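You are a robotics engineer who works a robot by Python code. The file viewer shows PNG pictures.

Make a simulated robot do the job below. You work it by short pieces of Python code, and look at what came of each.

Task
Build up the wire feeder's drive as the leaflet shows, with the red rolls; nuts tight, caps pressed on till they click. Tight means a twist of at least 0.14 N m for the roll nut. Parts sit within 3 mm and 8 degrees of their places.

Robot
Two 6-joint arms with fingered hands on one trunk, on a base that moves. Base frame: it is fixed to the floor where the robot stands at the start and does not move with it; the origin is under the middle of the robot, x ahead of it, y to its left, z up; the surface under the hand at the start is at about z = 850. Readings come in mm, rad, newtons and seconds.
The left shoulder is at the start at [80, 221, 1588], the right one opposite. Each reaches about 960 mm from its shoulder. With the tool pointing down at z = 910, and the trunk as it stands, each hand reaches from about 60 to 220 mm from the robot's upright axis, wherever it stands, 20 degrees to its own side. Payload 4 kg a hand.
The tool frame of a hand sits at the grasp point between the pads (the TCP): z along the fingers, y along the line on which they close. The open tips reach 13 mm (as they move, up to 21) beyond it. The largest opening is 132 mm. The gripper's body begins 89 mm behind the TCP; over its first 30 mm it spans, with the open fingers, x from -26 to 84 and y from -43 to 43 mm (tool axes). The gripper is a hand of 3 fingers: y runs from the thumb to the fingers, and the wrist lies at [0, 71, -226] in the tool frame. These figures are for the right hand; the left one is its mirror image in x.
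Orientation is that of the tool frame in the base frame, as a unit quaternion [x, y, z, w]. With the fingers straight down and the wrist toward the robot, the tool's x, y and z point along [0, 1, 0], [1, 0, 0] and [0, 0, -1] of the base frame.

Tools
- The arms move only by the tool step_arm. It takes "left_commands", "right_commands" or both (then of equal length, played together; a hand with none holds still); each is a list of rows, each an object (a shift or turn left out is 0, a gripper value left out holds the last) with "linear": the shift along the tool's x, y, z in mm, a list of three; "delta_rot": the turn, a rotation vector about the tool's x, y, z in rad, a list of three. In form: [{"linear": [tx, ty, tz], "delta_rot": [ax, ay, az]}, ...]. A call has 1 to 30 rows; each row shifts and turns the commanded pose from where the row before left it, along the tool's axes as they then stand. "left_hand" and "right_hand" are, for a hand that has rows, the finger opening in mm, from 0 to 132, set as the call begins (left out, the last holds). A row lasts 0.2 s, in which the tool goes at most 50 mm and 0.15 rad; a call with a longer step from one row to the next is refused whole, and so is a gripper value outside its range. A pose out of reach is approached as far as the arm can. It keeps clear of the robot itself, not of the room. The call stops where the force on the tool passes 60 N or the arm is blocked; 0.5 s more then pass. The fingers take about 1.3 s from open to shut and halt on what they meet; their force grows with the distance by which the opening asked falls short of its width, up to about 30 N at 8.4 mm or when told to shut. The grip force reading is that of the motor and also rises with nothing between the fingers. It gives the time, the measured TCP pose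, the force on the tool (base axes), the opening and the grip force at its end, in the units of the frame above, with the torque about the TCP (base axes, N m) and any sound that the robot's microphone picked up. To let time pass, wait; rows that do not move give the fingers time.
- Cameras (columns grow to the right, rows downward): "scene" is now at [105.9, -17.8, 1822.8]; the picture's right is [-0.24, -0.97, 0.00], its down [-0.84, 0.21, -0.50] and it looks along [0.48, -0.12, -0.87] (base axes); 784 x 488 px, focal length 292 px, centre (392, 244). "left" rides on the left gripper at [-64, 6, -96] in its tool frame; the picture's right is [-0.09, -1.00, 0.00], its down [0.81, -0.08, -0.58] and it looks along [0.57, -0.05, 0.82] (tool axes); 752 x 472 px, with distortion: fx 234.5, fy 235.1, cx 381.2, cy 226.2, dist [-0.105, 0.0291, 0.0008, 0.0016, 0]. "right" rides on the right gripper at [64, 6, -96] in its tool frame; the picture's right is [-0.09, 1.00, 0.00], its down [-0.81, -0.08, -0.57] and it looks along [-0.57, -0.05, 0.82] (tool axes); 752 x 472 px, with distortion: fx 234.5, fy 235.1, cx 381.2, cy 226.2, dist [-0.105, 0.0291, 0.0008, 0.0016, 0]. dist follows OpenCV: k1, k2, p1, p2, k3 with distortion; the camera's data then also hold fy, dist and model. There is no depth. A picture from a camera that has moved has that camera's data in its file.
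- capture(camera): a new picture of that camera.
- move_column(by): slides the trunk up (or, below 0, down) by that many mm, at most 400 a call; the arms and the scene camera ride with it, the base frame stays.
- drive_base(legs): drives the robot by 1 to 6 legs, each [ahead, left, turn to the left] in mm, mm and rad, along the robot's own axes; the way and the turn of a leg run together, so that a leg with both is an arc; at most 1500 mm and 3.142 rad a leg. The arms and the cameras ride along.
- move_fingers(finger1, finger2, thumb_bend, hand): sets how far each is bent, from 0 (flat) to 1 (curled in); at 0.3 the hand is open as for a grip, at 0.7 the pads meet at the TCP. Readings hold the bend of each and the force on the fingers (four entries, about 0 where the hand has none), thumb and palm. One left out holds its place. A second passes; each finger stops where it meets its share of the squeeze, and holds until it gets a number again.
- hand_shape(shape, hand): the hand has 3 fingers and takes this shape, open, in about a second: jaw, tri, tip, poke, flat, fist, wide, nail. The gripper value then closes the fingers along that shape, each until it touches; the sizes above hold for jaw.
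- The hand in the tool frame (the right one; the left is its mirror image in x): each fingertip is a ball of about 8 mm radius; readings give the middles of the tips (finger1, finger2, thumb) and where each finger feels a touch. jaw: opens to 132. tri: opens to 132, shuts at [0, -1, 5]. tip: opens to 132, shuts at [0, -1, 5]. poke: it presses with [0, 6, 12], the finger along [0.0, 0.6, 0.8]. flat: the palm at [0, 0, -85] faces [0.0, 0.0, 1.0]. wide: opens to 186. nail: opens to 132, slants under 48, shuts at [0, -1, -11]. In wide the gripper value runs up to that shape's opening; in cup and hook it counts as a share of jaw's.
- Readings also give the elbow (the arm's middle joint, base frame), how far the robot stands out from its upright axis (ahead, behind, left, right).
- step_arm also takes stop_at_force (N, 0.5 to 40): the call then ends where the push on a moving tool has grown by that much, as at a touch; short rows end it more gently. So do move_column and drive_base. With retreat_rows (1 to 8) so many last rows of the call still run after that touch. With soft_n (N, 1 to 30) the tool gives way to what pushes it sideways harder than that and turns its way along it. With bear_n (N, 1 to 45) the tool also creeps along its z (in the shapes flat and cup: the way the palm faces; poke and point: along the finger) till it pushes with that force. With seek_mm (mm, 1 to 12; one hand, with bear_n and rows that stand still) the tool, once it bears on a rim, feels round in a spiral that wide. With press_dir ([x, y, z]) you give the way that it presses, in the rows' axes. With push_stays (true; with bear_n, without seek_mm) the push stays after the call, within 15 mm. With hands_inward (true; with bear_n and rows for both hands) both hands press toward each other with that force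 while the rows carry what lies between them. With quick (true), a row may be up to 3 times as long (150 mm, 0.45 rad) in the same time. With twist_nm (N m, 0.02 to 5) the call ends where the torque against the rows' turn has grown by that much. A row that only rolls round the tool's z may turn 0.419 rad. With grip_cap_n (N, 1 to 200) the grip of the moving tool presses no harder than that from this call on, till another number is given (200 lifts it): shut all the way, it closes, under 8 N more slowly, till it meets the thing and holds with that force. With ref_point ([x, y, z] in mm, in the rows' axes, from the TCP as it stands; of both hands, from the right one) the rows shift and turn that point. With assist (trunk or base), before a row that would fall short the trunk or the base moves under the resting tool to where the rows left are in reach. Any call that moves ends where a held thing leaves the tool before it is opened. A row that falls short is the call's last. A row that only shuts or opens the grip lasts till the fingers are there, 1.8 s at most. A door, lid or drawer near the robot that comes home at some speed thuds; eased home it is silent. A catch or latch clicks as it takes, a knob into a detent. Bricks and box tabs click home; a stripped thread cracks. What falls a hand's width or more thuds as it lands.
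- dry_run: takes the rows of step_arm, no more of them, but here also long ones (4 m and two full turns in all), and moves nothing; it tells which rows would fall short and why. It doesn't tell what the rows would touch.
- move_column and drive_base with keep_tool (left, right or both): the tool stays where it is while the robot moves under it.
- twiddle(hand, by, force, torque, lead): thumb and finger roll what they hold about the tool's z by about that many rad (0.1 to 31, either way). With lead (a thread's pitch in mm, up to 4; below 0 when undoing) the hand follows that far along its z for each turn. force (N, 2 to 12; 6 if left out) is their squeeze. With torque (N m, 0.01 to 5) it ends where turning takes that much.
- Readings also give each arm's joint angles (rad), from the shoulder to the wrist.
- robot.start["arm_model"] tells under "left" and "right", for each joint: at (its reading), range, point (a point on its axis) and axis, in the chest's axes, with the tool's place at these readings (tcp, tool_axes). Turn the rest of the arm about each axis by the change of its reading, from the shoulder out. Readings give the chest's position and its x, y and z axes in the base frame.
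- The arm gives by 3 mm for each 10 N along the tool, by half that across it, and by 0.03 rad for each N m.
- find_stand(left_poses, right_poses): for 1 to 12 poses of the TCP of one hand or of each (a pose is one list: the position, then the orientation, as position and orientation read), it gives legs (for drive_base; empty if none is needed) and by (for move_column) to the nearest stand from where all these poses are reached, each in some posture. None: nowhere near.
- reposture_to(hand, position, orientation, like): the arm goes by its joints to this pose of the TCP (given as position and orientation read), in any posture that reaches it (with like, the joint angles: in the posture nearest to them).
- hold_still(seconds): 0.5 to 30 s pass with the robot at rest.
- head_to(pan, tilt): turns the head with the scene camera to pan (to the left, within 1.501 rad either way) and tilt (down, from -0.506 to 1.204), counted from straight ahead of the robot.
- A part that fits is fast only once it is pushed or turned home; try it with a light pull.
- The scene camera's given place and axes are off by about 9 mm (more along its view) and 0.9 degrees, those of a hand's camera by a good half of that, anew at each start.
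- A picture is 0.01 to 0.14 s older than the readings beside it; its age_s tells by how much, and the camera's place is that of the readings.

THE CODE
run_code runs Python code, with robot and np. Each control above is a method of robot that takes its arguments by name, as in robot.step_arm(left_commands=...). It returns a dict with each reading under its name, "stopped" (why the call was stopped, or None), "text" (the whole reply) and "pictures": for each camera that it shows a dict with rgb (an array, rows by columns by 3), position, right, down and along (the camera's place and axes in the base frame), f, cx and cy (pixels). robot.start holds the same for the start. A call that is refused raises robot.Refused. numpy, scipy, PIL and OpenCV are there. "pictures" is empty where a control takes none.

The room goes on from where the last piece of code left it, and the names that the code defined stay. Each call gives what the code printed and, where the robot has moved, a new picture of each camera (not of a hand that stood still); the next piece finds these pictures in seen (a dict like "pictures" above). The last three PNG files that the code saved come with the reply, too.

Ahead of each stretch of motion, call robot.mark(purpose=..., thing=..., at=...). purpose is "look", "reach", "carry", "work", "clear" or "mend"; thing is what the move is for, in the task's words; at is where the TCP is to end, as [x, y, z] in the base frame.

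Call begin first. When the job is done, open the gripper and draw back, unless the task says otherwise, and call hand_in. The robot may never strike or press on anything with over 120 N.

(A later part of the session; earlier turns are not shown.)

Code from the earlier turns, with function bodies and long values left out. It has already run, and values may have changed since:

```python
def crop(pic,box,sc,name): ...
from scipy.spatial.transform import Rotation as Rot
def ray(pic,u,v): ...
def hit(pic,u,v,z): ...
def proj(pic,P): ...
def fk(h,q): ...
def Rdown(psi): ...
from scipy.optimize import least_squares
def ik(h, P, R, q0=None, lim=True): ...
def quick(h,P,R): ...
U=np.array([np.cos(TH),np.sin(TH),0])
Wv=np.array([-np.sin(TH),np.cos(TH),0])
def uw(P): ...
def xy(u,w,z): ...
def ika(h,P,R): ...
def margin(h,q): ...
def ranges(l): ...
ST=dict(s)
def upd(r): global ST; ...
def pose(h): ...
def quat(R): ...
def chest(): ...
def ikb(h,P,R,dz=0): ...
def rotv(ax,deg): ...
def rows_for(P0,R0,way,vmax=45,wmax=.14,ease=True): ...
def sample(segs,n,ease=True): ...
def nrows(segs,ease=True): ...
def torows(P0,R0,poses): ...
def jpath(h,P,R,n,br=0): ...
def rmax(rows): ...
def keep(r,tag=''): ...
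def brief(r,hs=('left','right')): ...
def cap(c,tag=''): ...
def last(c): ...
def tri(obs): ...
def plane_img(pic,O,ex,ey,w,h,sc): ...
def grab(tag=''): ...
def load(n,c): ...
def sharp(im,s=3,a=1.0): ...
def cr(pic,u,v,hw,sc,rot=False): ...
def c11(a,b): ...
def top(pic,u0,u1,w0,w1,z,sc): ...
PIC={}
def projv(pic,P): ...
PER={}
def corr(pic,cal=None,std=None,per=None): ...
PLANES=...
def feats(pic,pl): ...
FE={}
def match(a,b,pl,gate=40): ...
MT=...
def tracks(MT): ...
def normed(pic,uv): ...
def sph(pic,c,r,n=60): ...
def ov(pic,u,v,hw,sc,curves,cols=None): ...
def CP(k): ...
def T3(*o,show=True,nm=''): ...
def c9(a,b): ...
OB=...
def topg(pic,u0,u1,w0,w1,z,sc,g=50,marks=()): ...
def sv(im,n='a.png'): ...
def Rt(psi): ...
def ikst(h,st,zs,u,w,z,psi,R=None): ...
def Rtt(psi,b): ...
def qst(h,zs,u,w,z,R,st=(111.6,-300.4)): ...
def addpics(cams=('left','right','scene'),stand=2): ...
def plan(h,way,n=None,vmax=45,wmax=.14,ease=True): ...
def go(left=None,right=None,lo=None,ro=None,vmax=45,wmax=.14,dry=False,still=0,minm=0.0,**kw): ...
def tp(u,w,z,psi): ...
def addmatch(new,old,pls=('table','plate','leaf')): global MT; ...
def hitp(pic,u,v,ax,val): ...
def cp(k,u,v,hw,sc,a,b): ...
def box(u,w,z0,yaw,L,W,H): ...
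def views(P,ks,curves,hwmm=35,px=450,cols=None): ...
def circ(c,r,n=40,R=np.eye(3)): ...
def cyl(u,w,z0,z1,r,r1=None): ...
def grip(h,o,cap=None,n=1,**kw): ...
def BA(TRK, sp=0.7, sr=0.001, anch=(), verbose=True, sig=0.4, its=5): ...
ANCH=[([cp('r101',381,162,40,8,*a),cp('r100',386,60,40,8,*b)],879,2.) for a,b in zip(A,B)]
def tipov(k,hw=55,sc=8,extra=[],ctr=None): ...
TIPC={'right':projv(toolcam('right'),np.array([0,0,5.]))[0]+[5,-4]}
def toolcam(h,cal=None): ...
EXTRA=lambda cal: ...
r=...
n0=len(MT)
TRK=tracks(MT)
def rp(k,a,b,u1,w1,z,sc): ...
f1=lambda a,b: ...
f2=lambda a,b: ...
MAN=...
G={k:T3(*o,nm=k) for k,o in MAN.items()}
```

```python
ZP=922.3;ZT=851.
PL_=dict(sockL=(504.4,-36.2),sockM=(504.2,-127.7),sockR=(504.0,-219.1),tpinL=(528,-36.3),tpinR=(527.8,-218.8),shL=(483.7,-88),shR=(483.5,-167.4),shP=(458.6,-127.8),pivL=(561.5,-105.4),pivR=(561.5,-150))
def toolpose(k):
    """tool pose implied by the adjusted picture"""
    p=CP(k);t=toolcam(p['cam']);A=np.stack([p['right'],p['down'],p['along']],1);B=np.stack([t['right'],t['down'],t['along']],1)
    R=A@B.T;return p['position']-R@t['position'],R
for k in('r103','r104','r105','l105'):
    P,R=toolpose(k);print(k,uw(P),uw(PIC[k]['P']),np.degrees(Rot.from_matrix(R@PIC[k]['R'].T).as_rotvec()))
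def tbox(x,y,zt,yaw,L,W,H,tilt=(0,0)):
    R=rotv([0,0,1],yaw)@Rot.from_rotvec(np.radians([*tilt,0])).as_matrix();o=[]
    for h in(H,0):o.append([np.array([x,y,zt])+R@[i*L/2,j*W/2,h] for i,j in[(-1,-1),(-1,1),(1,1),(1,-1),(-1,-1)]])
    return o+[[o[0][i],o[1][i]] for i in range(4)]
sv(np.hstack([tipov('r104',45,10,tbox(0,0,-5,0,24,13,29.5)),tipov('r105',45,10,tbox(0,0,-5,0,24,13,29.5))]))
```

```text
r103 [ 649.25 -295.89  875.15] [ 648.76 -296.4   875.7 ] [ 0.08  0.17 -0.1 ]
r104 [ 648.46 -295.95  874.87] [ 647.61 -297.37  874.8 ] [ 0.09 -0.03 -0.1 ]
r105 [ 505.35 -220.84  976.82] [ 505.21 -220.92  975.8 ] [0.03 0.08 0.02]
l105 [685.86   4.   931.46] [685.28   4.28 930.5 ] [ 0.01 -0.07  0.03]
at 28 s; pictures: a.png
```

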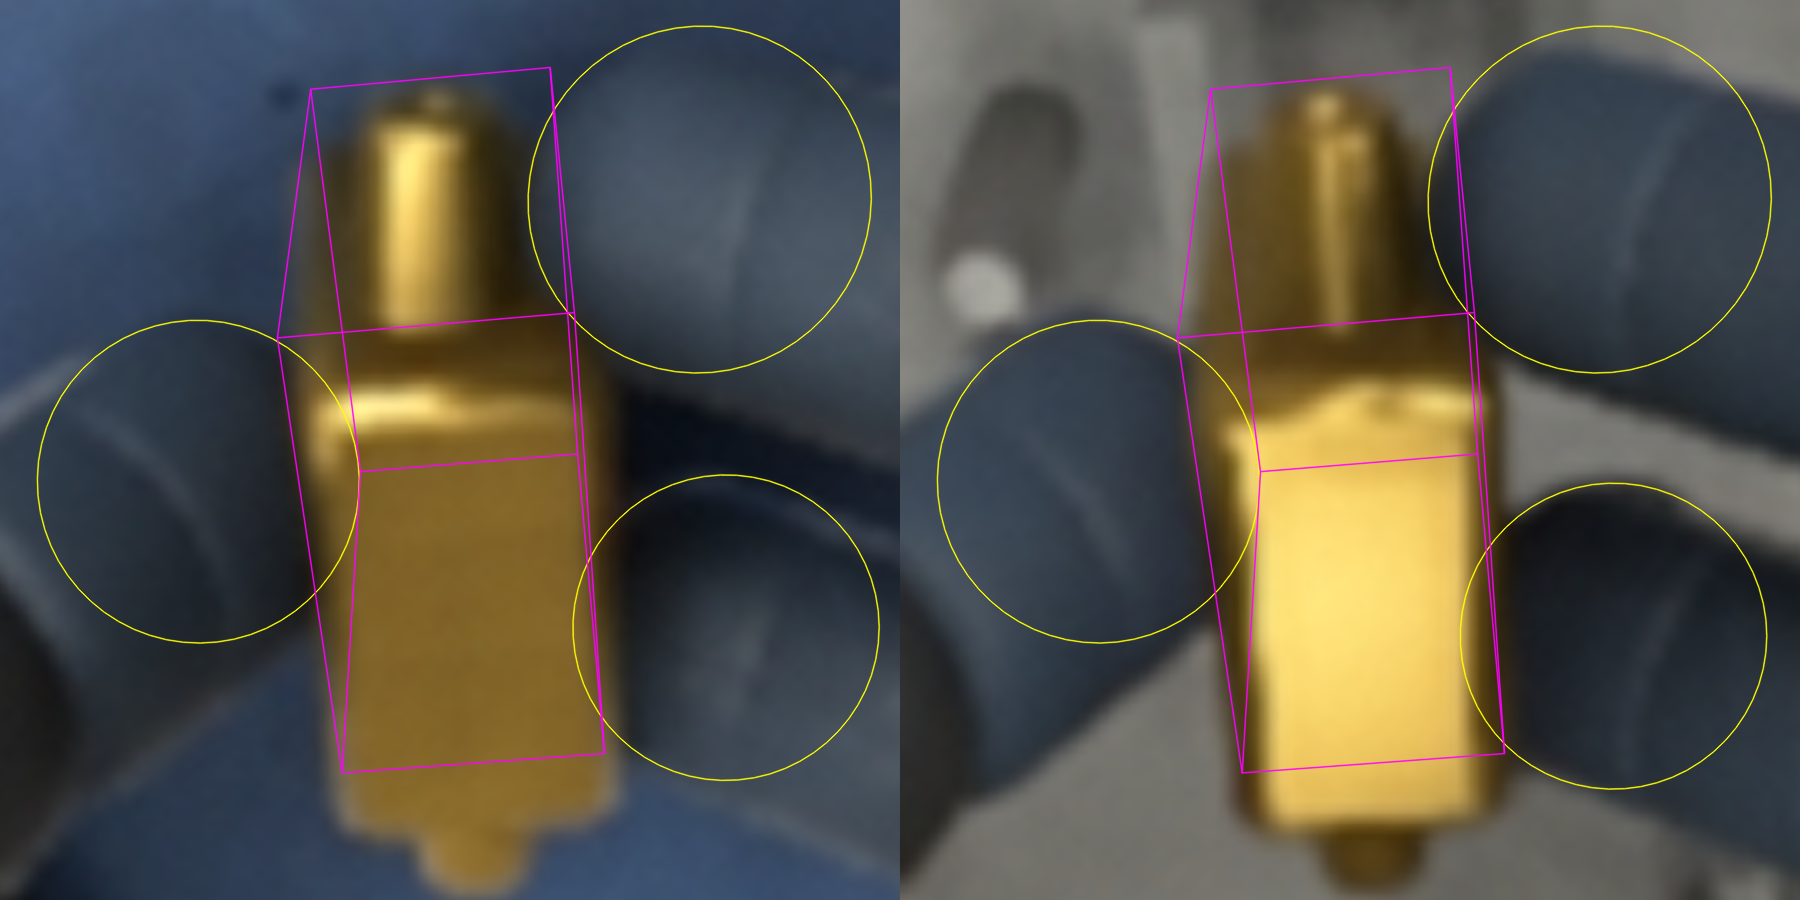

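```python
def tpx(k,hw,sc,a,b,ctr=(0,0,5.)):
    u,v=projv(toolcam(PIC[k]['cam']),np.array(ctr,float))[0];return np.array([u-hw+a/sc,v-hw+b/sc])
def fitbox(k,obs,zt,L,W,H,hw=45,sc=10,zs=.5):
    tc=toolcam(PIC[k]['cam'])
    def f(x):
        B=tbox(x[0],x[1],x[2],x[3],x[4],x[5],H);return np.r_[np.concatenate([projv(tc,B[t][i])[0]-tpx(k,hw,sc,a,b) for t,i,a,b in obs]),(x[2]-zt)/zs,(x[4]-L)/1,(x[5]-W)/1]
    r=least_squares(f,[0,0,zt,0,L,W]);print('x y zt yaw L W',r.x,'res',r.fun);return r.x
xb=fitbox('r105',[(1,3,295,405),(1,2,605,380),(1,0,330,835),(1,1,610,820),(0,3,315,148)],-5.6,24,13.3,29.5)
b2=box(684.5,4,ZT,-3,24,13.3,29.5)
sv(tipov('r105',45,10,tbox(*xb,29.5)));sv(views(xy(684,4,865),['l105','r100','r7','l9'],b2,28),'b.png')
```

```text
x y zt yaw L W [-3.35  0.14 -5.61  2.22 24.31 13.84] res [-0.57 -0.21 -0.23  0.77  0.42 -0.3   0.03  0.05  0.48 -0.44 -0.02  0.31  0.54]
at 28 s; pictures: a.png, b.png
```

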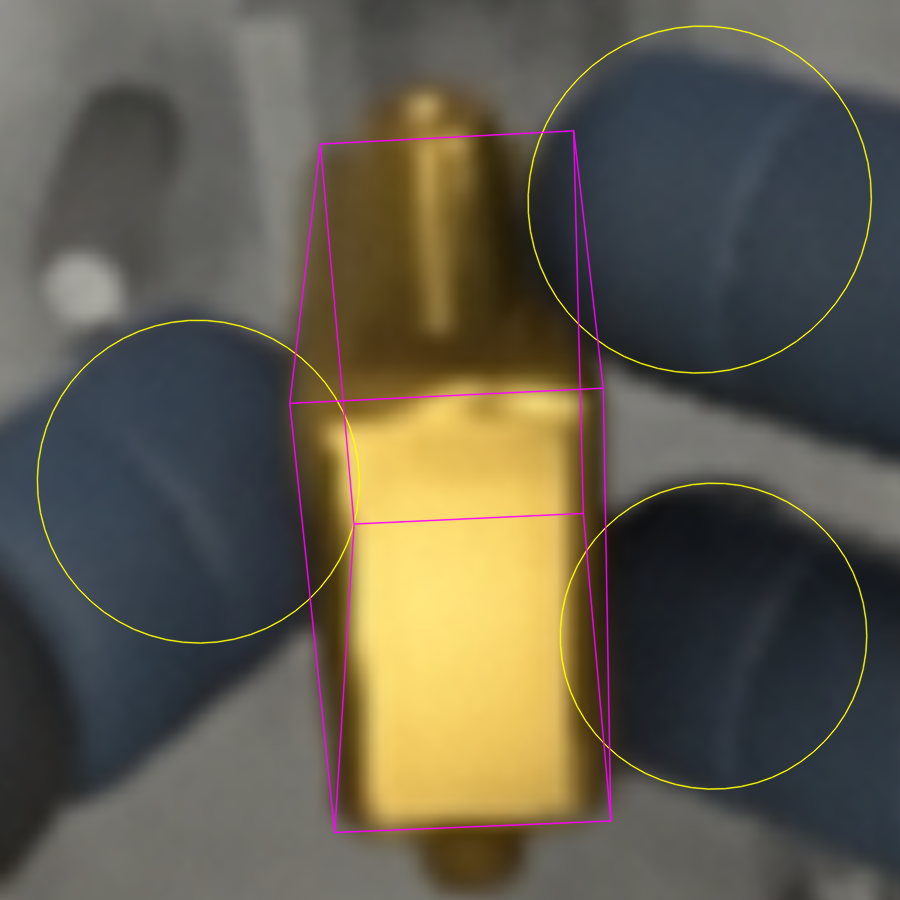

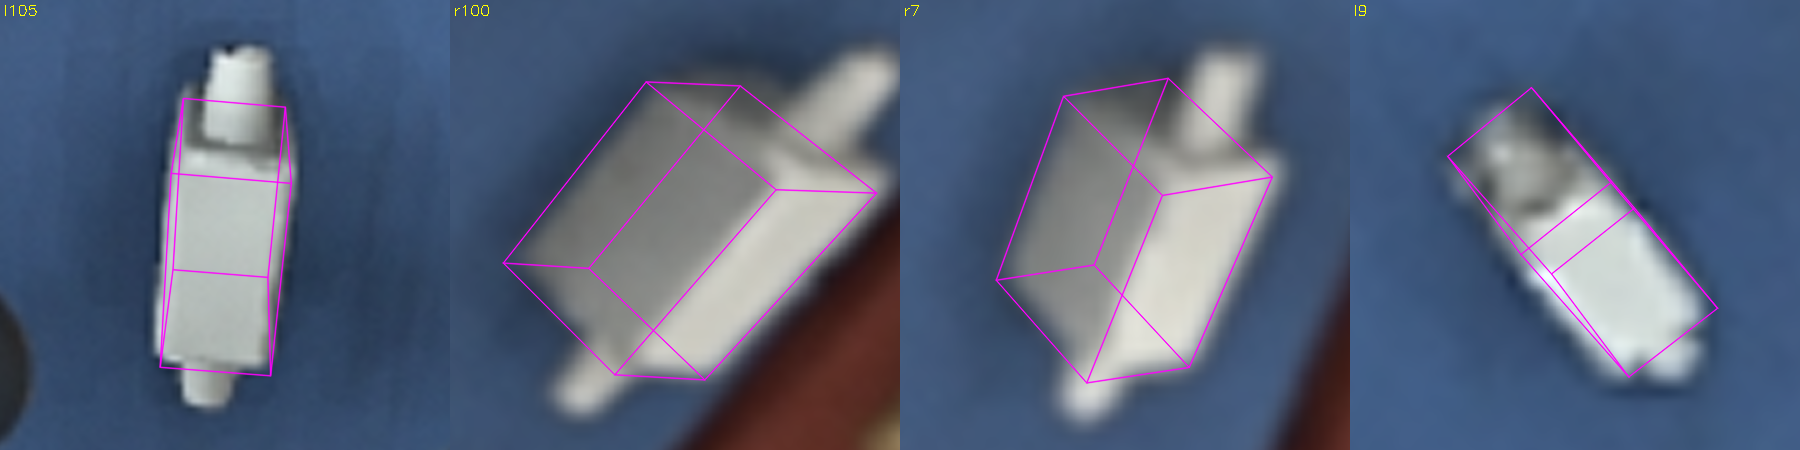

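```python
def vt(h,k,Pd,Rd):
    """reading-frame target for a desired true pose, from adjusted picture k (taken at the present rest)"""
    Pv,Rv=toolpose(k);P,R=pose(h);return (P+(Pd-Pv),Rd@Rv.T@R)
def held(off,u,w,z,psi):
    """tool pose that puts tool-frame point off (x,y) over (u,w) with the TCP at height z"""
    R=Rt(psi);return xy(u,w,z)-R@np.array([off[0],off[1],0]),R
robot.mark(purpose='carry',thing='brass wire guide',at=xy(504,-222.4,946).tolist())
a=vt('right','r105',*held(xb[:2],*PL_['sockR'],957,182.1))
b=vt('left','l105',*tp(683,4,877,267))
r=go(right=[(a[0]+[0,0,10],a[1]),a],left=[b],vmax=14)
```

```text
stopped: None | t 29.9 | chest [76.2, -157.0, 1497.3]
left [662.2 154.9 875.8] uw [680.06   4.34 875.8 ] psi -80.1 tilt 0.2 F [-0.3, 0.8, 0.6] T [0.03, 0.03, -0.02] open 31.3 grip 0.0
right [ 542.  -105.4  955.8] uw [ 505.18 -222.86  955.8 ] psi -165.0 tilt 0.2 F [-0.5, 0.2, -0.1] T [-0.01, 0.01, 0.0] open 11.0 grip 14.9
  > left joints allow a turn about the tool's z of: [1.396, -0.349]
  > right joints allow a turn about the tool's z of: [1.396, -0.175]
at 30 s; pictures: scene, right, left
```

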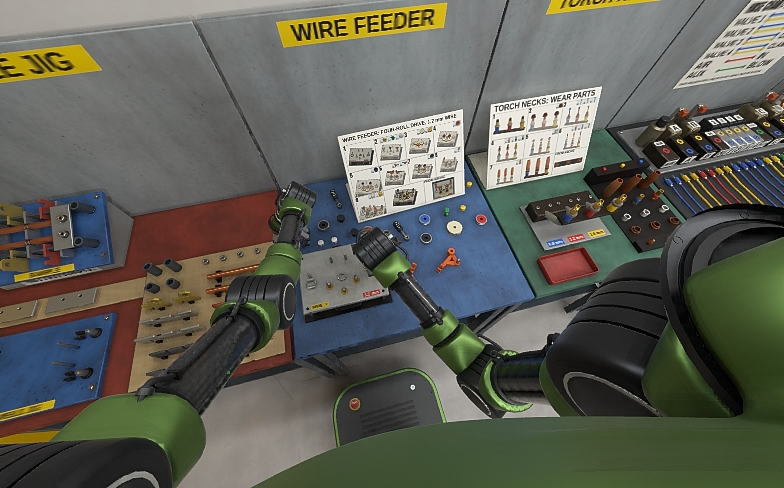

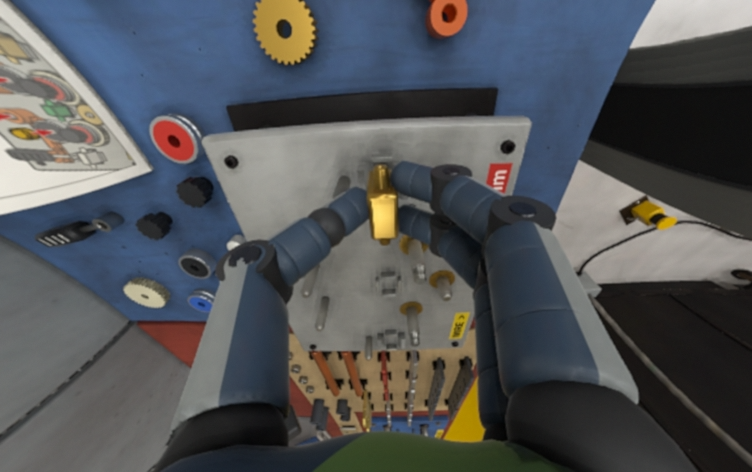

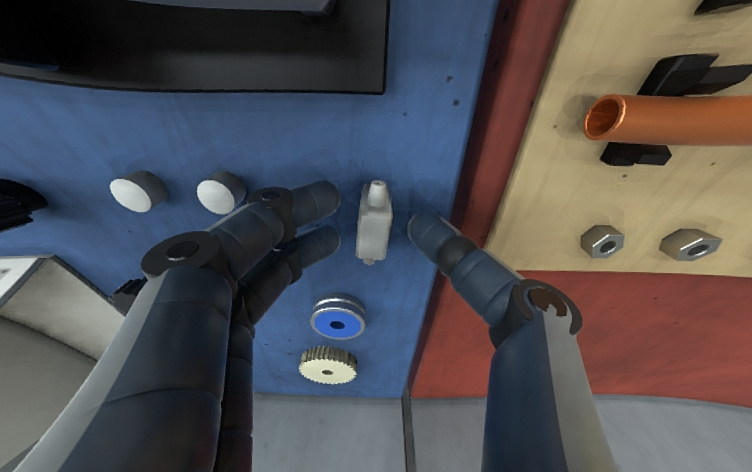

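```python
def locate(k,olds=None,pls=('table','plate','leaf'),show=True):
    cam=PIC[k]['cam']
    if olds is None:
        c=[o for o in PER if o!=k and PIC[o]['cam']!='scene'];p=PIC[k]
        c.sort(key=lambda o:np.linalg.norm(PIC[o]['position']-p['position'])+150*np.linalg.norm(PIC[o]['along']-p['along']))
        olds=list(dict.fromkeys(c[:7]+['l9','r7','r100','l11','r105']));olds=[o for o in olds if o!=k]
    M=[]
    for o in olds:
        for pl in pls:
            m=match(k,o,pl,8);M+=m if len(m)<=40 else [m[i] for i in np.linspace(0,len(m)-1,40).astype(int)]
    TR=[t for t in tracks(M) if any(o[0]==k for o in t)]
    if len(TR)<8: print(k,'few matches',len(TR));PER[k]=np.zeros(6);return
    ti=np.array([i for i,t in enumerate(TR) for o in t]);nm=np.array([o[0] for t in TR for o in t]);uv=np.array([o[1:3] for t in TR for o in t]);st=np.r_[0,np.nonzero(np.diff(ti))[0]+1]
    nd=np.zeros((len(uv),3));O=nd.copy();D=nd.copy()
    for o in set(nm):
        m=nm==o;x=normed(PIC[o],uv[m]);nd[m]=x/np.linalg.norm(x,axis=1)[:,None];p=CP(o);O[m]=p['position'];D[m]=nd[m]@np.stack([p['right'],p['down'],p['along']])
    me=nm==k;pr=np.r_[[.8]*3,[.0012]*3];wt=np.ones(len(uv));rng=np.full(len(uv),300.)
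    def geo(x):
        p=corr(PIC[k],per=x*pr);O[me]=p['position'];D[me]=nd[me]@np.stack([p['right'],p['down'],p['along']])
        Mx=(np.eye(3)-D[:,:,None]*D[:,None])*((wt/rng*300)**2)[:,None,None]
        X=np.linalg.solve(np.add.reduceat(Mx,st)+1e-9*np.eye(3),np.add.reduceat(np.einsum('nij,nj->ni',Mx,O),st)[...,None])[...,0];v=X[ti]-O;L=np.linalg.norm(v,axis=1)
        return np.cross(D,v/L[:,None])*250,L
    x=np.zeros(6)
    for it in range(8):
        e,L=geo(x);en=np.linalg.norm(e,axis=1);rng=np.maximum(L,50);wt=1/np.sqrt(1+(en/(.4 if it>2 else 1.5))**2)*(L>60)+1e-3
        f=lambda x:np.r_[(geo(x)[0]*wt[:,None]).ravel()/.4,x];r0=f(x);J=np.stack([(f(x+1e-3*e_)-r0)/1e-3 for e_ in np.eye(6)],1);x=x-np.linalg.solve(J.T@J,J.T@r0)
    PER[k]=x*pr;sd=np.sqrt(np.diag(np.linalg.inv(J.T@J)))*pr
    P,R=toolpose(k)
    if show:print(k,'n',len(TR),'med',round(np.median(en[me]),2),'corr',PER[k][:3],'sd',sd[:3],'| tool',uw(P),'psi %.1f'%((np.degrees(np.arctan2(R[1,1],R[0,1]))-12.8)%360),'z-axis',uw(R[:,2])[:2]*57.3)
K={}
def snap(*hs):
    addpics(hs+('scene',))
    for h in hs:
        K[h]=[k for k in PIC if PIC[k]['cam']==h][-1]
        if K[h] not in PER: locate(K[h])
def platemodel():
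    c=[]
    for n in('tpinL','tpinR'):c+=cyl(*PL_[n],ZP,943.5,3,2)
    for n in('pivL','pivR'):c+=cyl(*PL_[n],ZP,951.2,3,2)
    for n in('shL','shR'):c+=cyl(*PL_[n],ZP,956.8,4,3)
    c+=cyl(*PL_['shP'],ZP,940.7,4,3)
    for n,L in(('sockL',25),('sockR',25),('sockM',18)):c+=box(*PL_[n],ZP,90,L,14,.1)[:1]
    for n in('scrNL','scrFL','scrFR','scrNR'):c+=[circ(G[n],4)]
    return c
snap('left','right')
P,R=toolpose(K['right']);print('guide bottom',uw(P+R@[xb[0],xb[1],xb[2]+29.5]),PL_['sockR'])
sv(ov(CP(K['right']),370,240,150,4,platemodel(),[(255,0,255)]*99));sv(views(xy(683,4,865),[K['left']],box(683,4,ZT,-3,24.5,13.5,29.5),28,700),'b.png')
```

```text
pics ['l106', 'r106', 's106']
l106 n 27 med 0.15 corr [ 0.13 -0.54  0.72] sd [0.31 0.24 0.58] | tool [681.7    3.9  876.59] psi 267.2 z-axis [-0.03 -0.07]
r106 n 162 med 0.07 corr [-0.2   0.41 -0.1 ] sd [0.2  0.16 0.31] | tool [ 504.06 -221.45  957.75] psi 182.3 z-axis [-0.21 -0.04]
guide bottom [ 503.7  -218.13  933.86] (504.0, -219.1)
at 30 s; pictures: a.png, b.png
```

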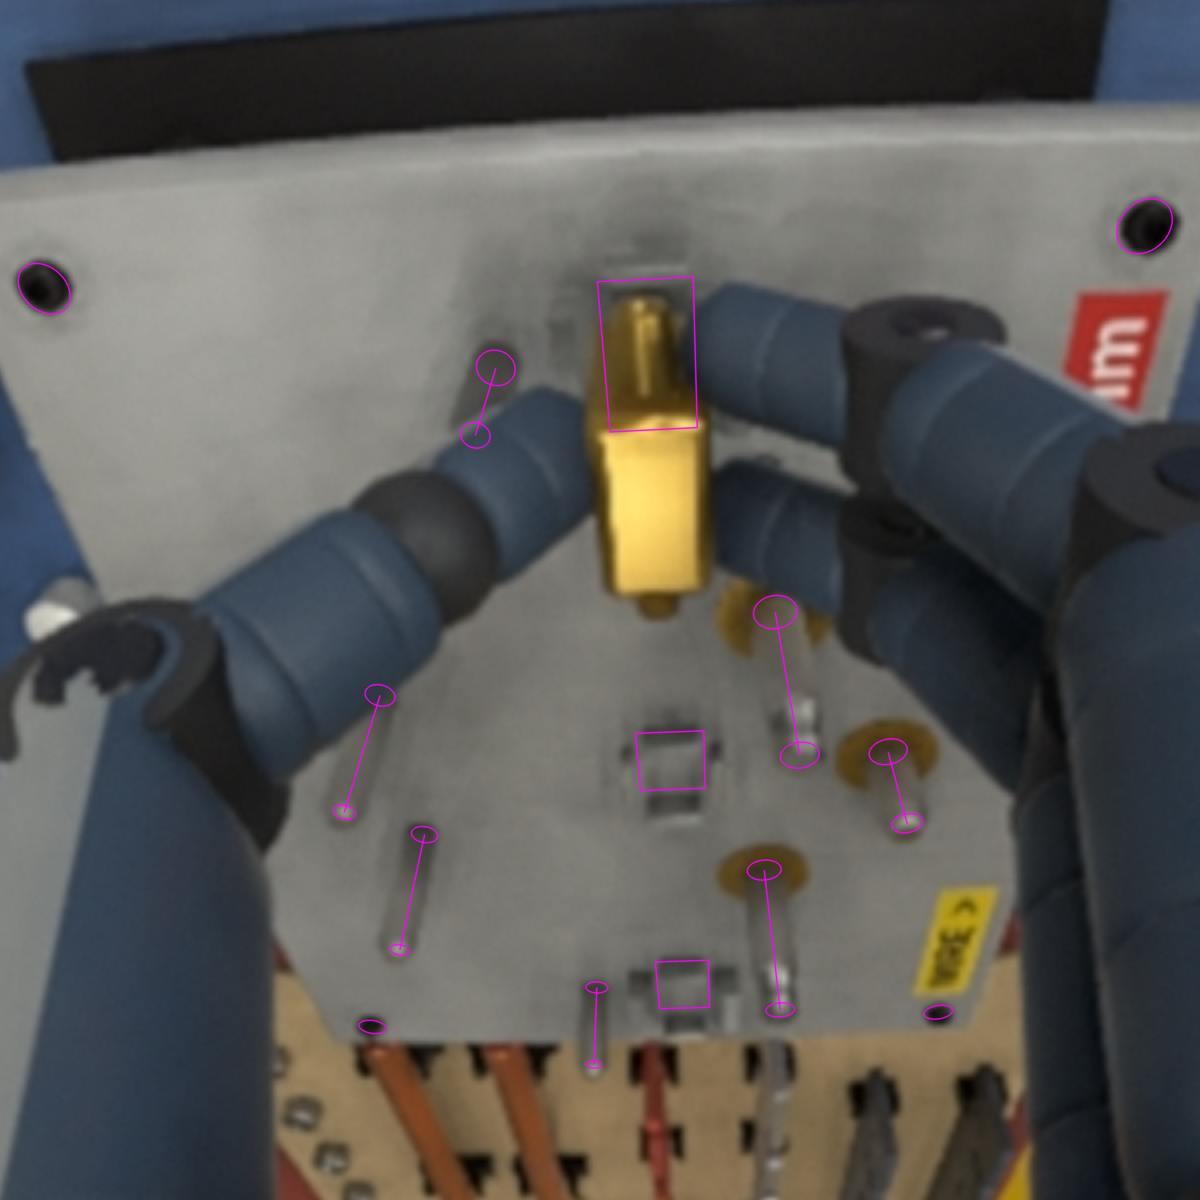

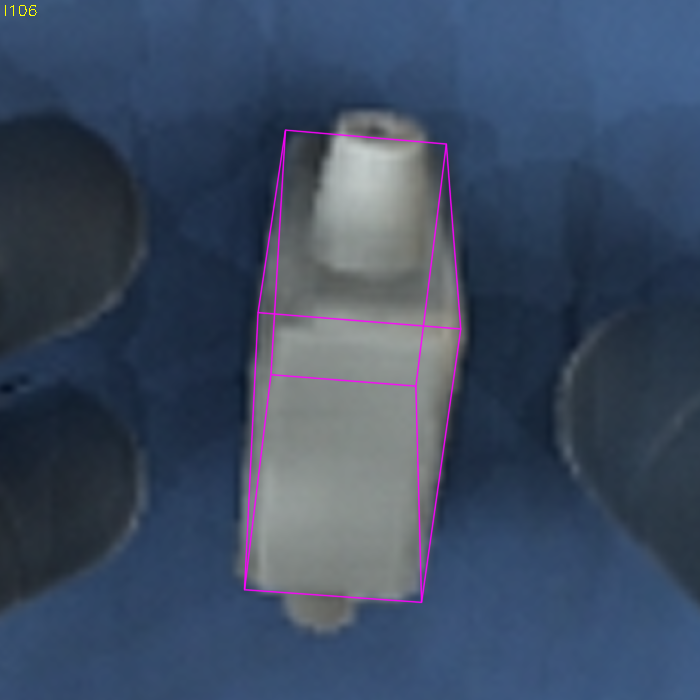

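```python
def down(h,dist,shift=(0,0),step=1.5,F=5,dpsi=0,first=None,**kw):
    P,R=pose(h);n=int(np.ceil(dist/step));sh=xy(shift[0],shift[1],0);ps=[]
    R1=rotv([0,0,1],dpsi)@R
    if first: ps.append((P+sh-[0,0,first],R1));n=int(np.ceil((dist-first)/step))
    z0=first or 0
    for i in range(1,n+1):ps.append((P+sh-[0,0,z0+(dist-z0)*i/n],R1))
    r=keep(robot.step_arm(**{h+'_commands':torows(P,R,ps)},stop_at_force=F,**kw));brief(r,(h,));print('  sank',P[2]-pose(h)[0][2],'tips',r[h+'_fingertips'],'ff',r[h+'_finger forces']);return r
r=down('right',14.5,(0.3,-0.8),first=2.5)
```

```text
stopped: stopped in row 8 (right hand): the force on the tool changed by as much as was asked; the commanded pose now lies on the row's line, as far along as the tool got | t 31.9 | chest [74.7, -158.8, 1498.1]
right [ 540.4 -106.2  948.1] uw [ 503.44 -223.29  948.1 ] psi -165.0 tilt 0.2 F [-3.0, -0.2, -0.2] T [0.01, -0.04, 0.02] open 10.9 grip 14.4
  > right joints allow a turn about the tool's z of: [1.396, -0.175]
  > stopped in row 8 (right hand): the force on the tool changed by as much as was asked; the commanded pose now lies on the row's line, as far along as the tool got
  sank 7.699999999999932 tips [[12.1, 12.8, 5.3], [-12.4, 12.8, 5.4], [0.2, -11.4, 2.9]] ff [8.5, 7.3, 0.1, 0.1, 19.6, 0.1]
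at 32 s; pictures: scene, right
```

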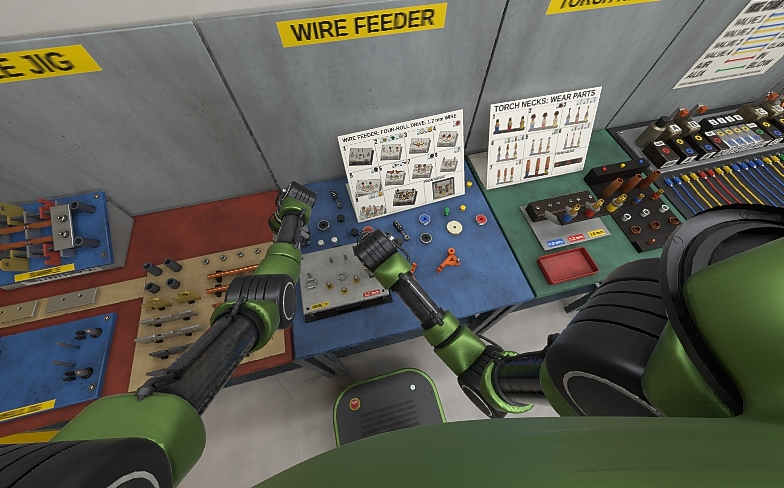

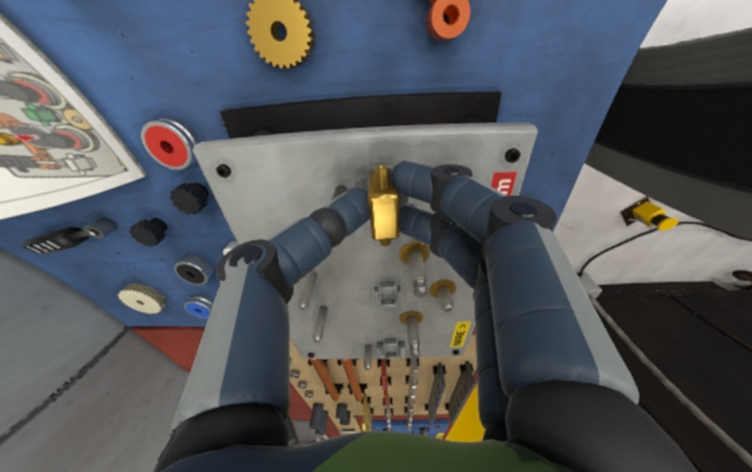

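```python
snap('right');P,R=toolpose(K['right']);print('guide bottom',uw(P+R@[xb[0],xb[1],xb[2]+29.5]),ST['right_bend'],ST.get('right_touch'))
sv(np.hstack([tipov(K['right'],45,10,tbox(*xb,29.5)),views(xy(504,-219,930),[K['right']],platemodel(),30,900)]))
```

```text
pics ['r107', 's107']
r107 n 220 med 0.08 corr [-0.74 -1.11  1.75] sd [0.17 0.14 0.18] | tool [ 503.1  -223.29  948.99] psi 182.2 z-axis [-0.18 -0.05]
guide bottom [ 502.75 -219.97  925.1 ] [0.67, 0.67, 0.67] [[8.7, 8.5, 4.9], [-11.3, 7.1, 4.1], [-1.0, -8.7, 4.2]]
at 32 s; pictures: a.png
```

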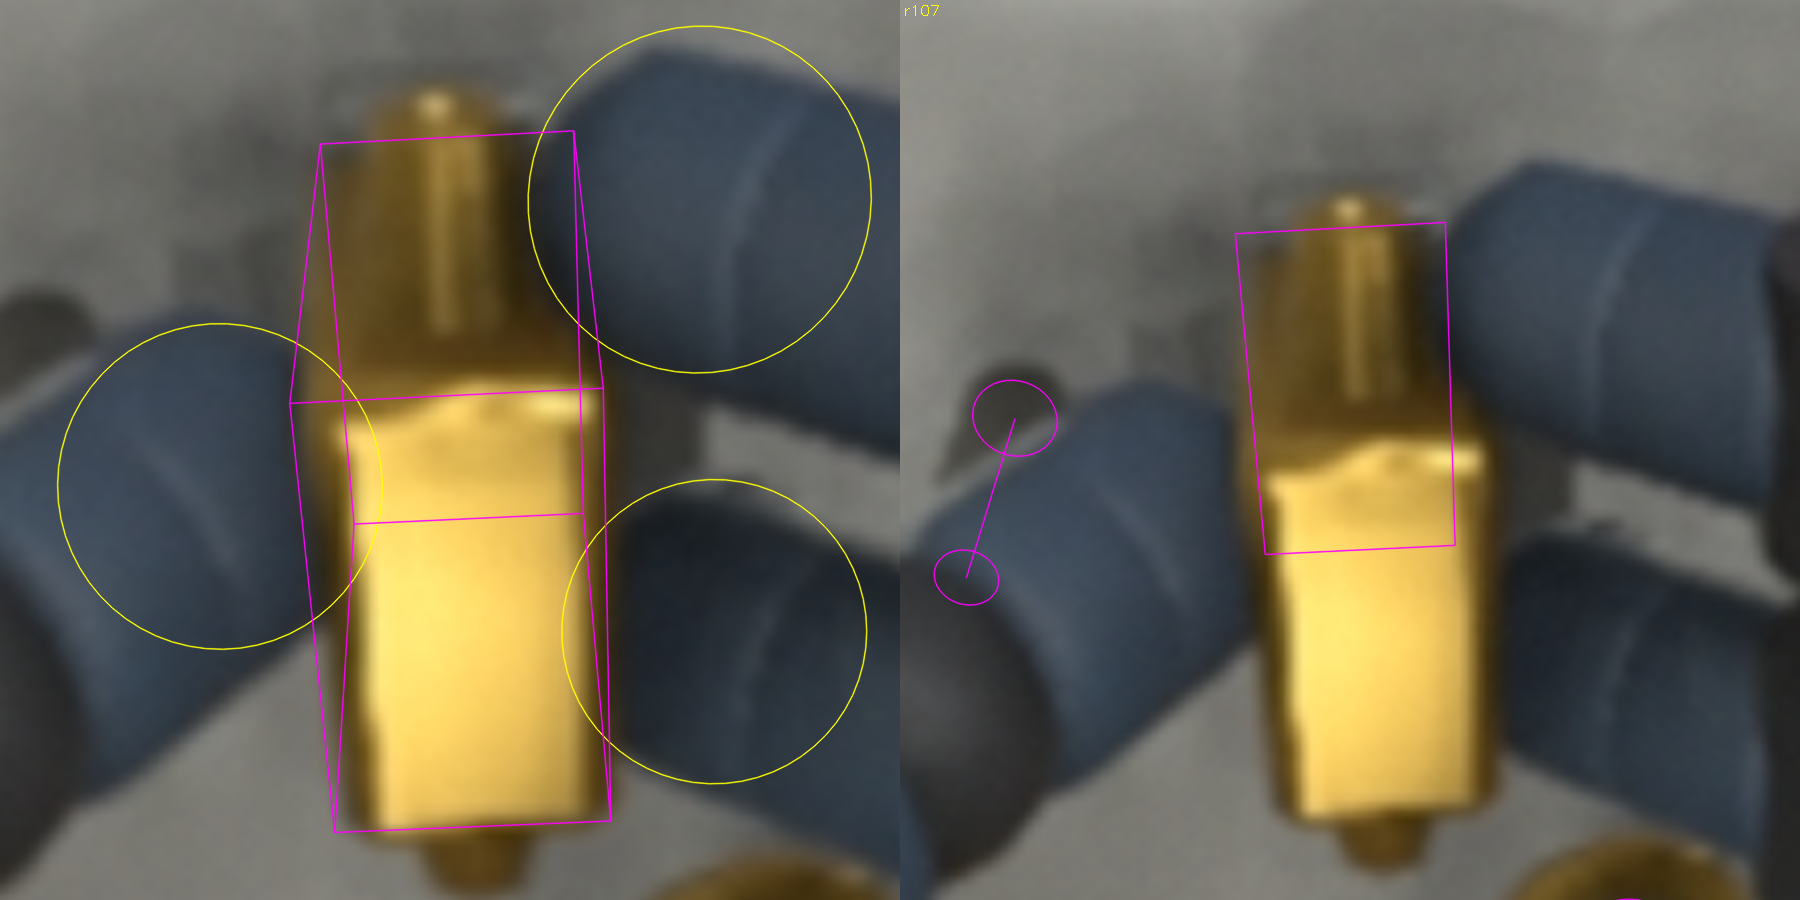

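```python
robot.mark(purpose='clear',thing='brass wire guide',at=xy(503,-223,985).tolist())
r=keep(robot.move_fingers(finger1=0.61,finger2=0.61,hand='right'));brief(r,('right',));print(r['right_fingertips'],r['right_finger forces'])
P,R=pose('right')
r=go(right=[(P+[0,0,14],R),(P+[0,0,40],R)],vmax=12)
robot.mark(purpose='reach',thing='white wire guide',at=xy(682.7,4,877).tolist())
r=go(left=[vt('left',K['left'],*tp(682.8,4,877.5,267))])
r=grip('left',0,15,n=3)
```

```text
stopped: None | t 33.4 | chest [75.2, -158.8, 1498.2]
right [ 541.6 -107.1  948.3] uw [ 504.41 -224.43  948.3 ] psi -165.0 tilt 0.2 F [-1.1, -0.1, 0.9] T [0.0, 0.03, -0.02] open 21.8 grip 0.4
[[11.8, 22.5, 5.7], [-12.4, 23.1, 4.8], [0.2, -11.4, 2.9]] [0.0, 0.0, 0.1, 0.0, 1.2, 0.1]
stopped: None | t 34.8 | chest [76.6, -157.8, 1497.3]
right [ 541.5 -106.3  986.4] uw [ 504.49 -223.63  986.4 ] psi -165.0 tilt 0.1 F [0.5, -0.5, 0.0] T [0.01, 0.02, -0.01] open 22.3 grip 0.0
  > right joints allow a turn about the tool's z of: [1.222, -0.175]
stopped: None | t 35.4 | chest [76.6, -157.9, 1497.4]
left [664.9 155.2 876.7] uw [682.76   4.04 876.7 ] psi -80.1 tilt 0.2 F [0.4, 0.8, 0.3] T [0.0, -0.01, 0.01] open 31.3 grip 0.0
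  > left joints allow a turn about the tool's z of: [1.396, -0.349]
stopped: None | t 37.0 | chest [76.6, -157.9, 1497.3]
left [664.8 155.3 876.7] uw [682.69   4.16 876.7 ] psi -80.1 tilt 0.2 F [0.4, -0.3, 0.1] T [-0.02, 0.01, -0.02] open 10.8 grip 14.4
  > left joints allow a turn about the tool's z of: [1.396, -0.349]
  tips [[-12.3, 12.6, 5.3], [12.4, 12.6, 4.9], [-0.2, -12.2, 3.4]] ff [7.1, 7.4, 0.0, 0.0, 14.6, 0.0] [('left_touch', [[-11.4, 8.7, 4.4], [12.2, 8.0, 4.6], [0.2, -5.9, 4.3]])]
at 37 s; pictures: scene, right, left
```

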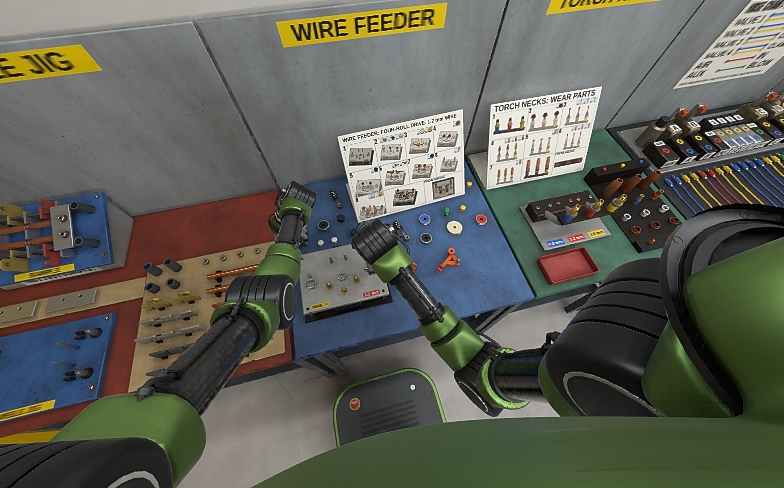

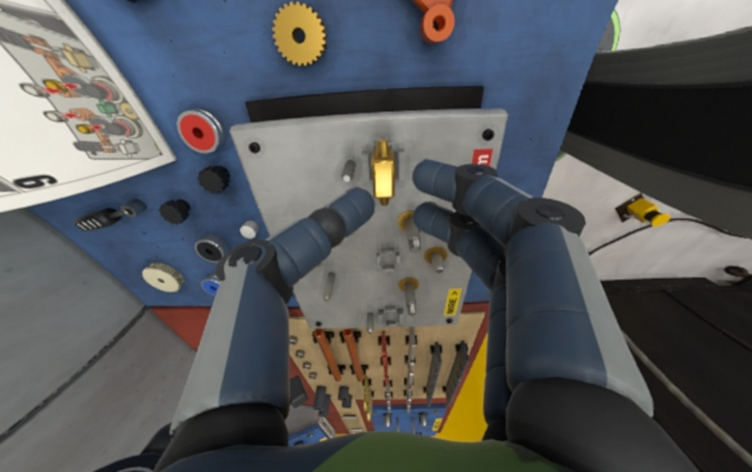

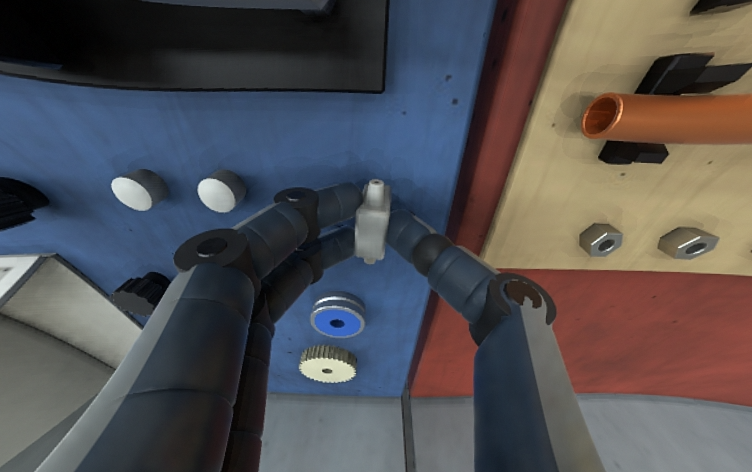

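```python
snap('right','left')
im1=views(xy(504,-219,937),[K['right']],box(*PL_['sockR'],ZP,90,24.3,13.8,29.5),28,900)
print(uw(toolpose(K['left'])[0]))
sv(np.hstack([im1,tipov(K['left'],45,10,tbox(0,0,-3.5,0,24.3,13.8,29.5))]))
sv(views(xy(689,-534.5,865),['r100','r11','r101','r104'],box(689,-534.5,ZT,-18,18,13.5,29.5)),'b.png')
```

```text
pics ['r108', 'l108', 's108']
r108 n 326 med 0.07 corr [-0.84  0.69  0.53] sd [0.21 0.18 0.2 ] | tool [ 504.25 -222.3   987.5 ] psi 182.3 z-axis [-0.09 -0.1 ]
l108 n 59 med 0.12 corr [ 0.93  1.4  -0.01] sd [0.18 0.2  0.3 ] | tool [681.97   4.22 877.78] psi 267.2 z-axis [-0.1  -0.02]
[681.97   4.22 877.78]
at 37 s; pictures: a.png, b.png
```

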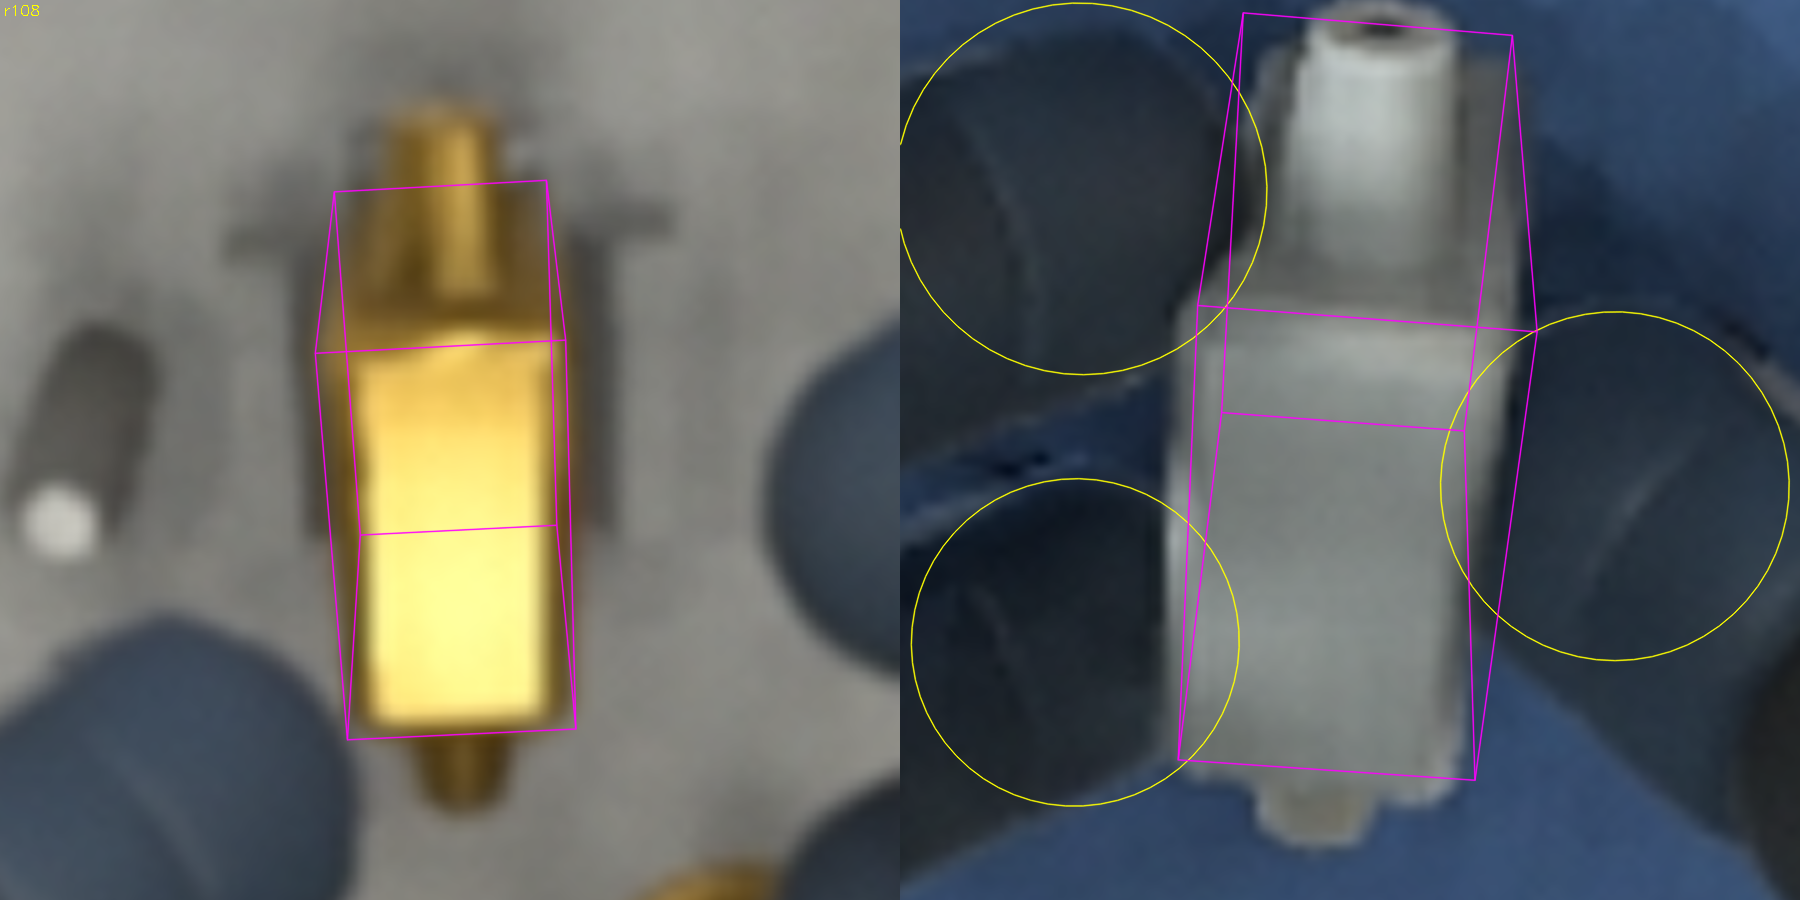

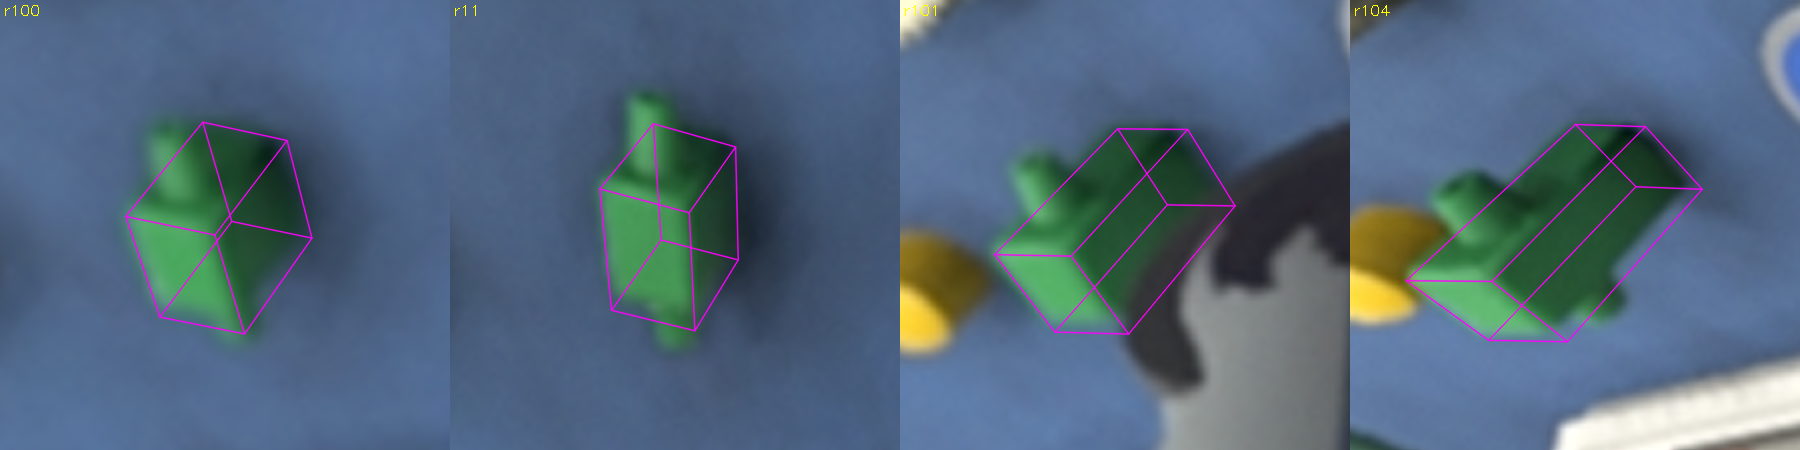

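```python
xw=fitbox(K['left'],[(1,1,278,300),(1,0,618,335),(1,2,258,775),(1,3,552,808),(0,1,362,45),(0,0,617,62)],-2.8,24.3,13.8,29.5)
a=held(xw[:2],*PL_['sockL'],963,180+xw[3]);print(uw(a[0]))
robot.mark(purpose='carry',thing='white wire guide',at=(a[0]-[0,0,14]).tolist())
Lw=[tp(682,4,935,265),tp(630,0,985,240),(a[0]+[0,0,25],rotv([0,0,1],4)@a[1]),a];Rw=[tp(600,-420,985,120),tp(687,-535.5,925,72)]
go(left=Lw,right=Rw,dry=True)
```

```text
x y zt yaw L W [ 1.61  0.5  -2.67  1.58 25.15 13.8 ] res [ 1.6   1.56  0.98  1.44  0.2   0.08 -0.07 -0.62 -2.22 -2.12 -1.18 -0.93  0.26  0.85 -0.  ]
[504.86 -34.58 963.  ]
left n 16 margins [0.46 0.37 0.37 0.38 0.39 0.41 0.45 0.49 0.53 0.57 0.56 0.46 0.36 0.26 0.19 0.16] q7 -2.85
right n 16 margins [0.32 0.39 0.47 0.54 0.58 0.55 0.52 0.48 0.45 0.44 0.42 0.4  0.39 0.39 0.39 0.4 ] q7 -1.36
every row is in reach
left fingertips at the last pose, as now bent (base frame): [[484.0, 87.0, 958.0], [490.0, 64.0, 958.0], [511.0, 81.0, 960.0]]
right fingertips at the last pose, as now bent (base frame): [[780.0, -345.0, 920.0], [804.0, -347.0, 920.0], [789.0, -381.0, 922.0]]
at 37 s; pictures: scene
```

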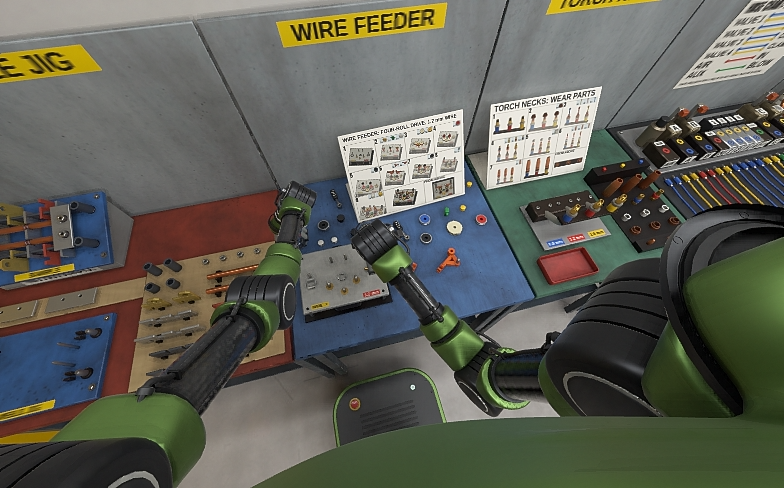

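```python
r=go(left=Lw,right=Rw,ro=32)
```

```text
stopped: None | t 41.2 | chest [75.9, -158.6, 1496.5]
left [499.6  80.1 963.6] uw [504.93 -32.58 963.6 ] psi -165.5 tilt 0.1 F [-0.4, 0.4, 0.7] T [0.03, -0.01, 0.01] open 10.8 grip 14.6
right [ 790.8 -369.1  924.8] uw [ 689.37 -535.13  924.8 ] psi 84.7 tilt 0.2 F [0.2, 0.1, 0.0] T [0.01, 0.01, 0.03] open 32.5 grip 0.1
  > left joints allow a turn about the tool's z of: [0.0, -1.396]
  > right joints allow a turn about the tool's z of: [0.524, -1.396]
at 41 s; pictures: scene, right, left
```

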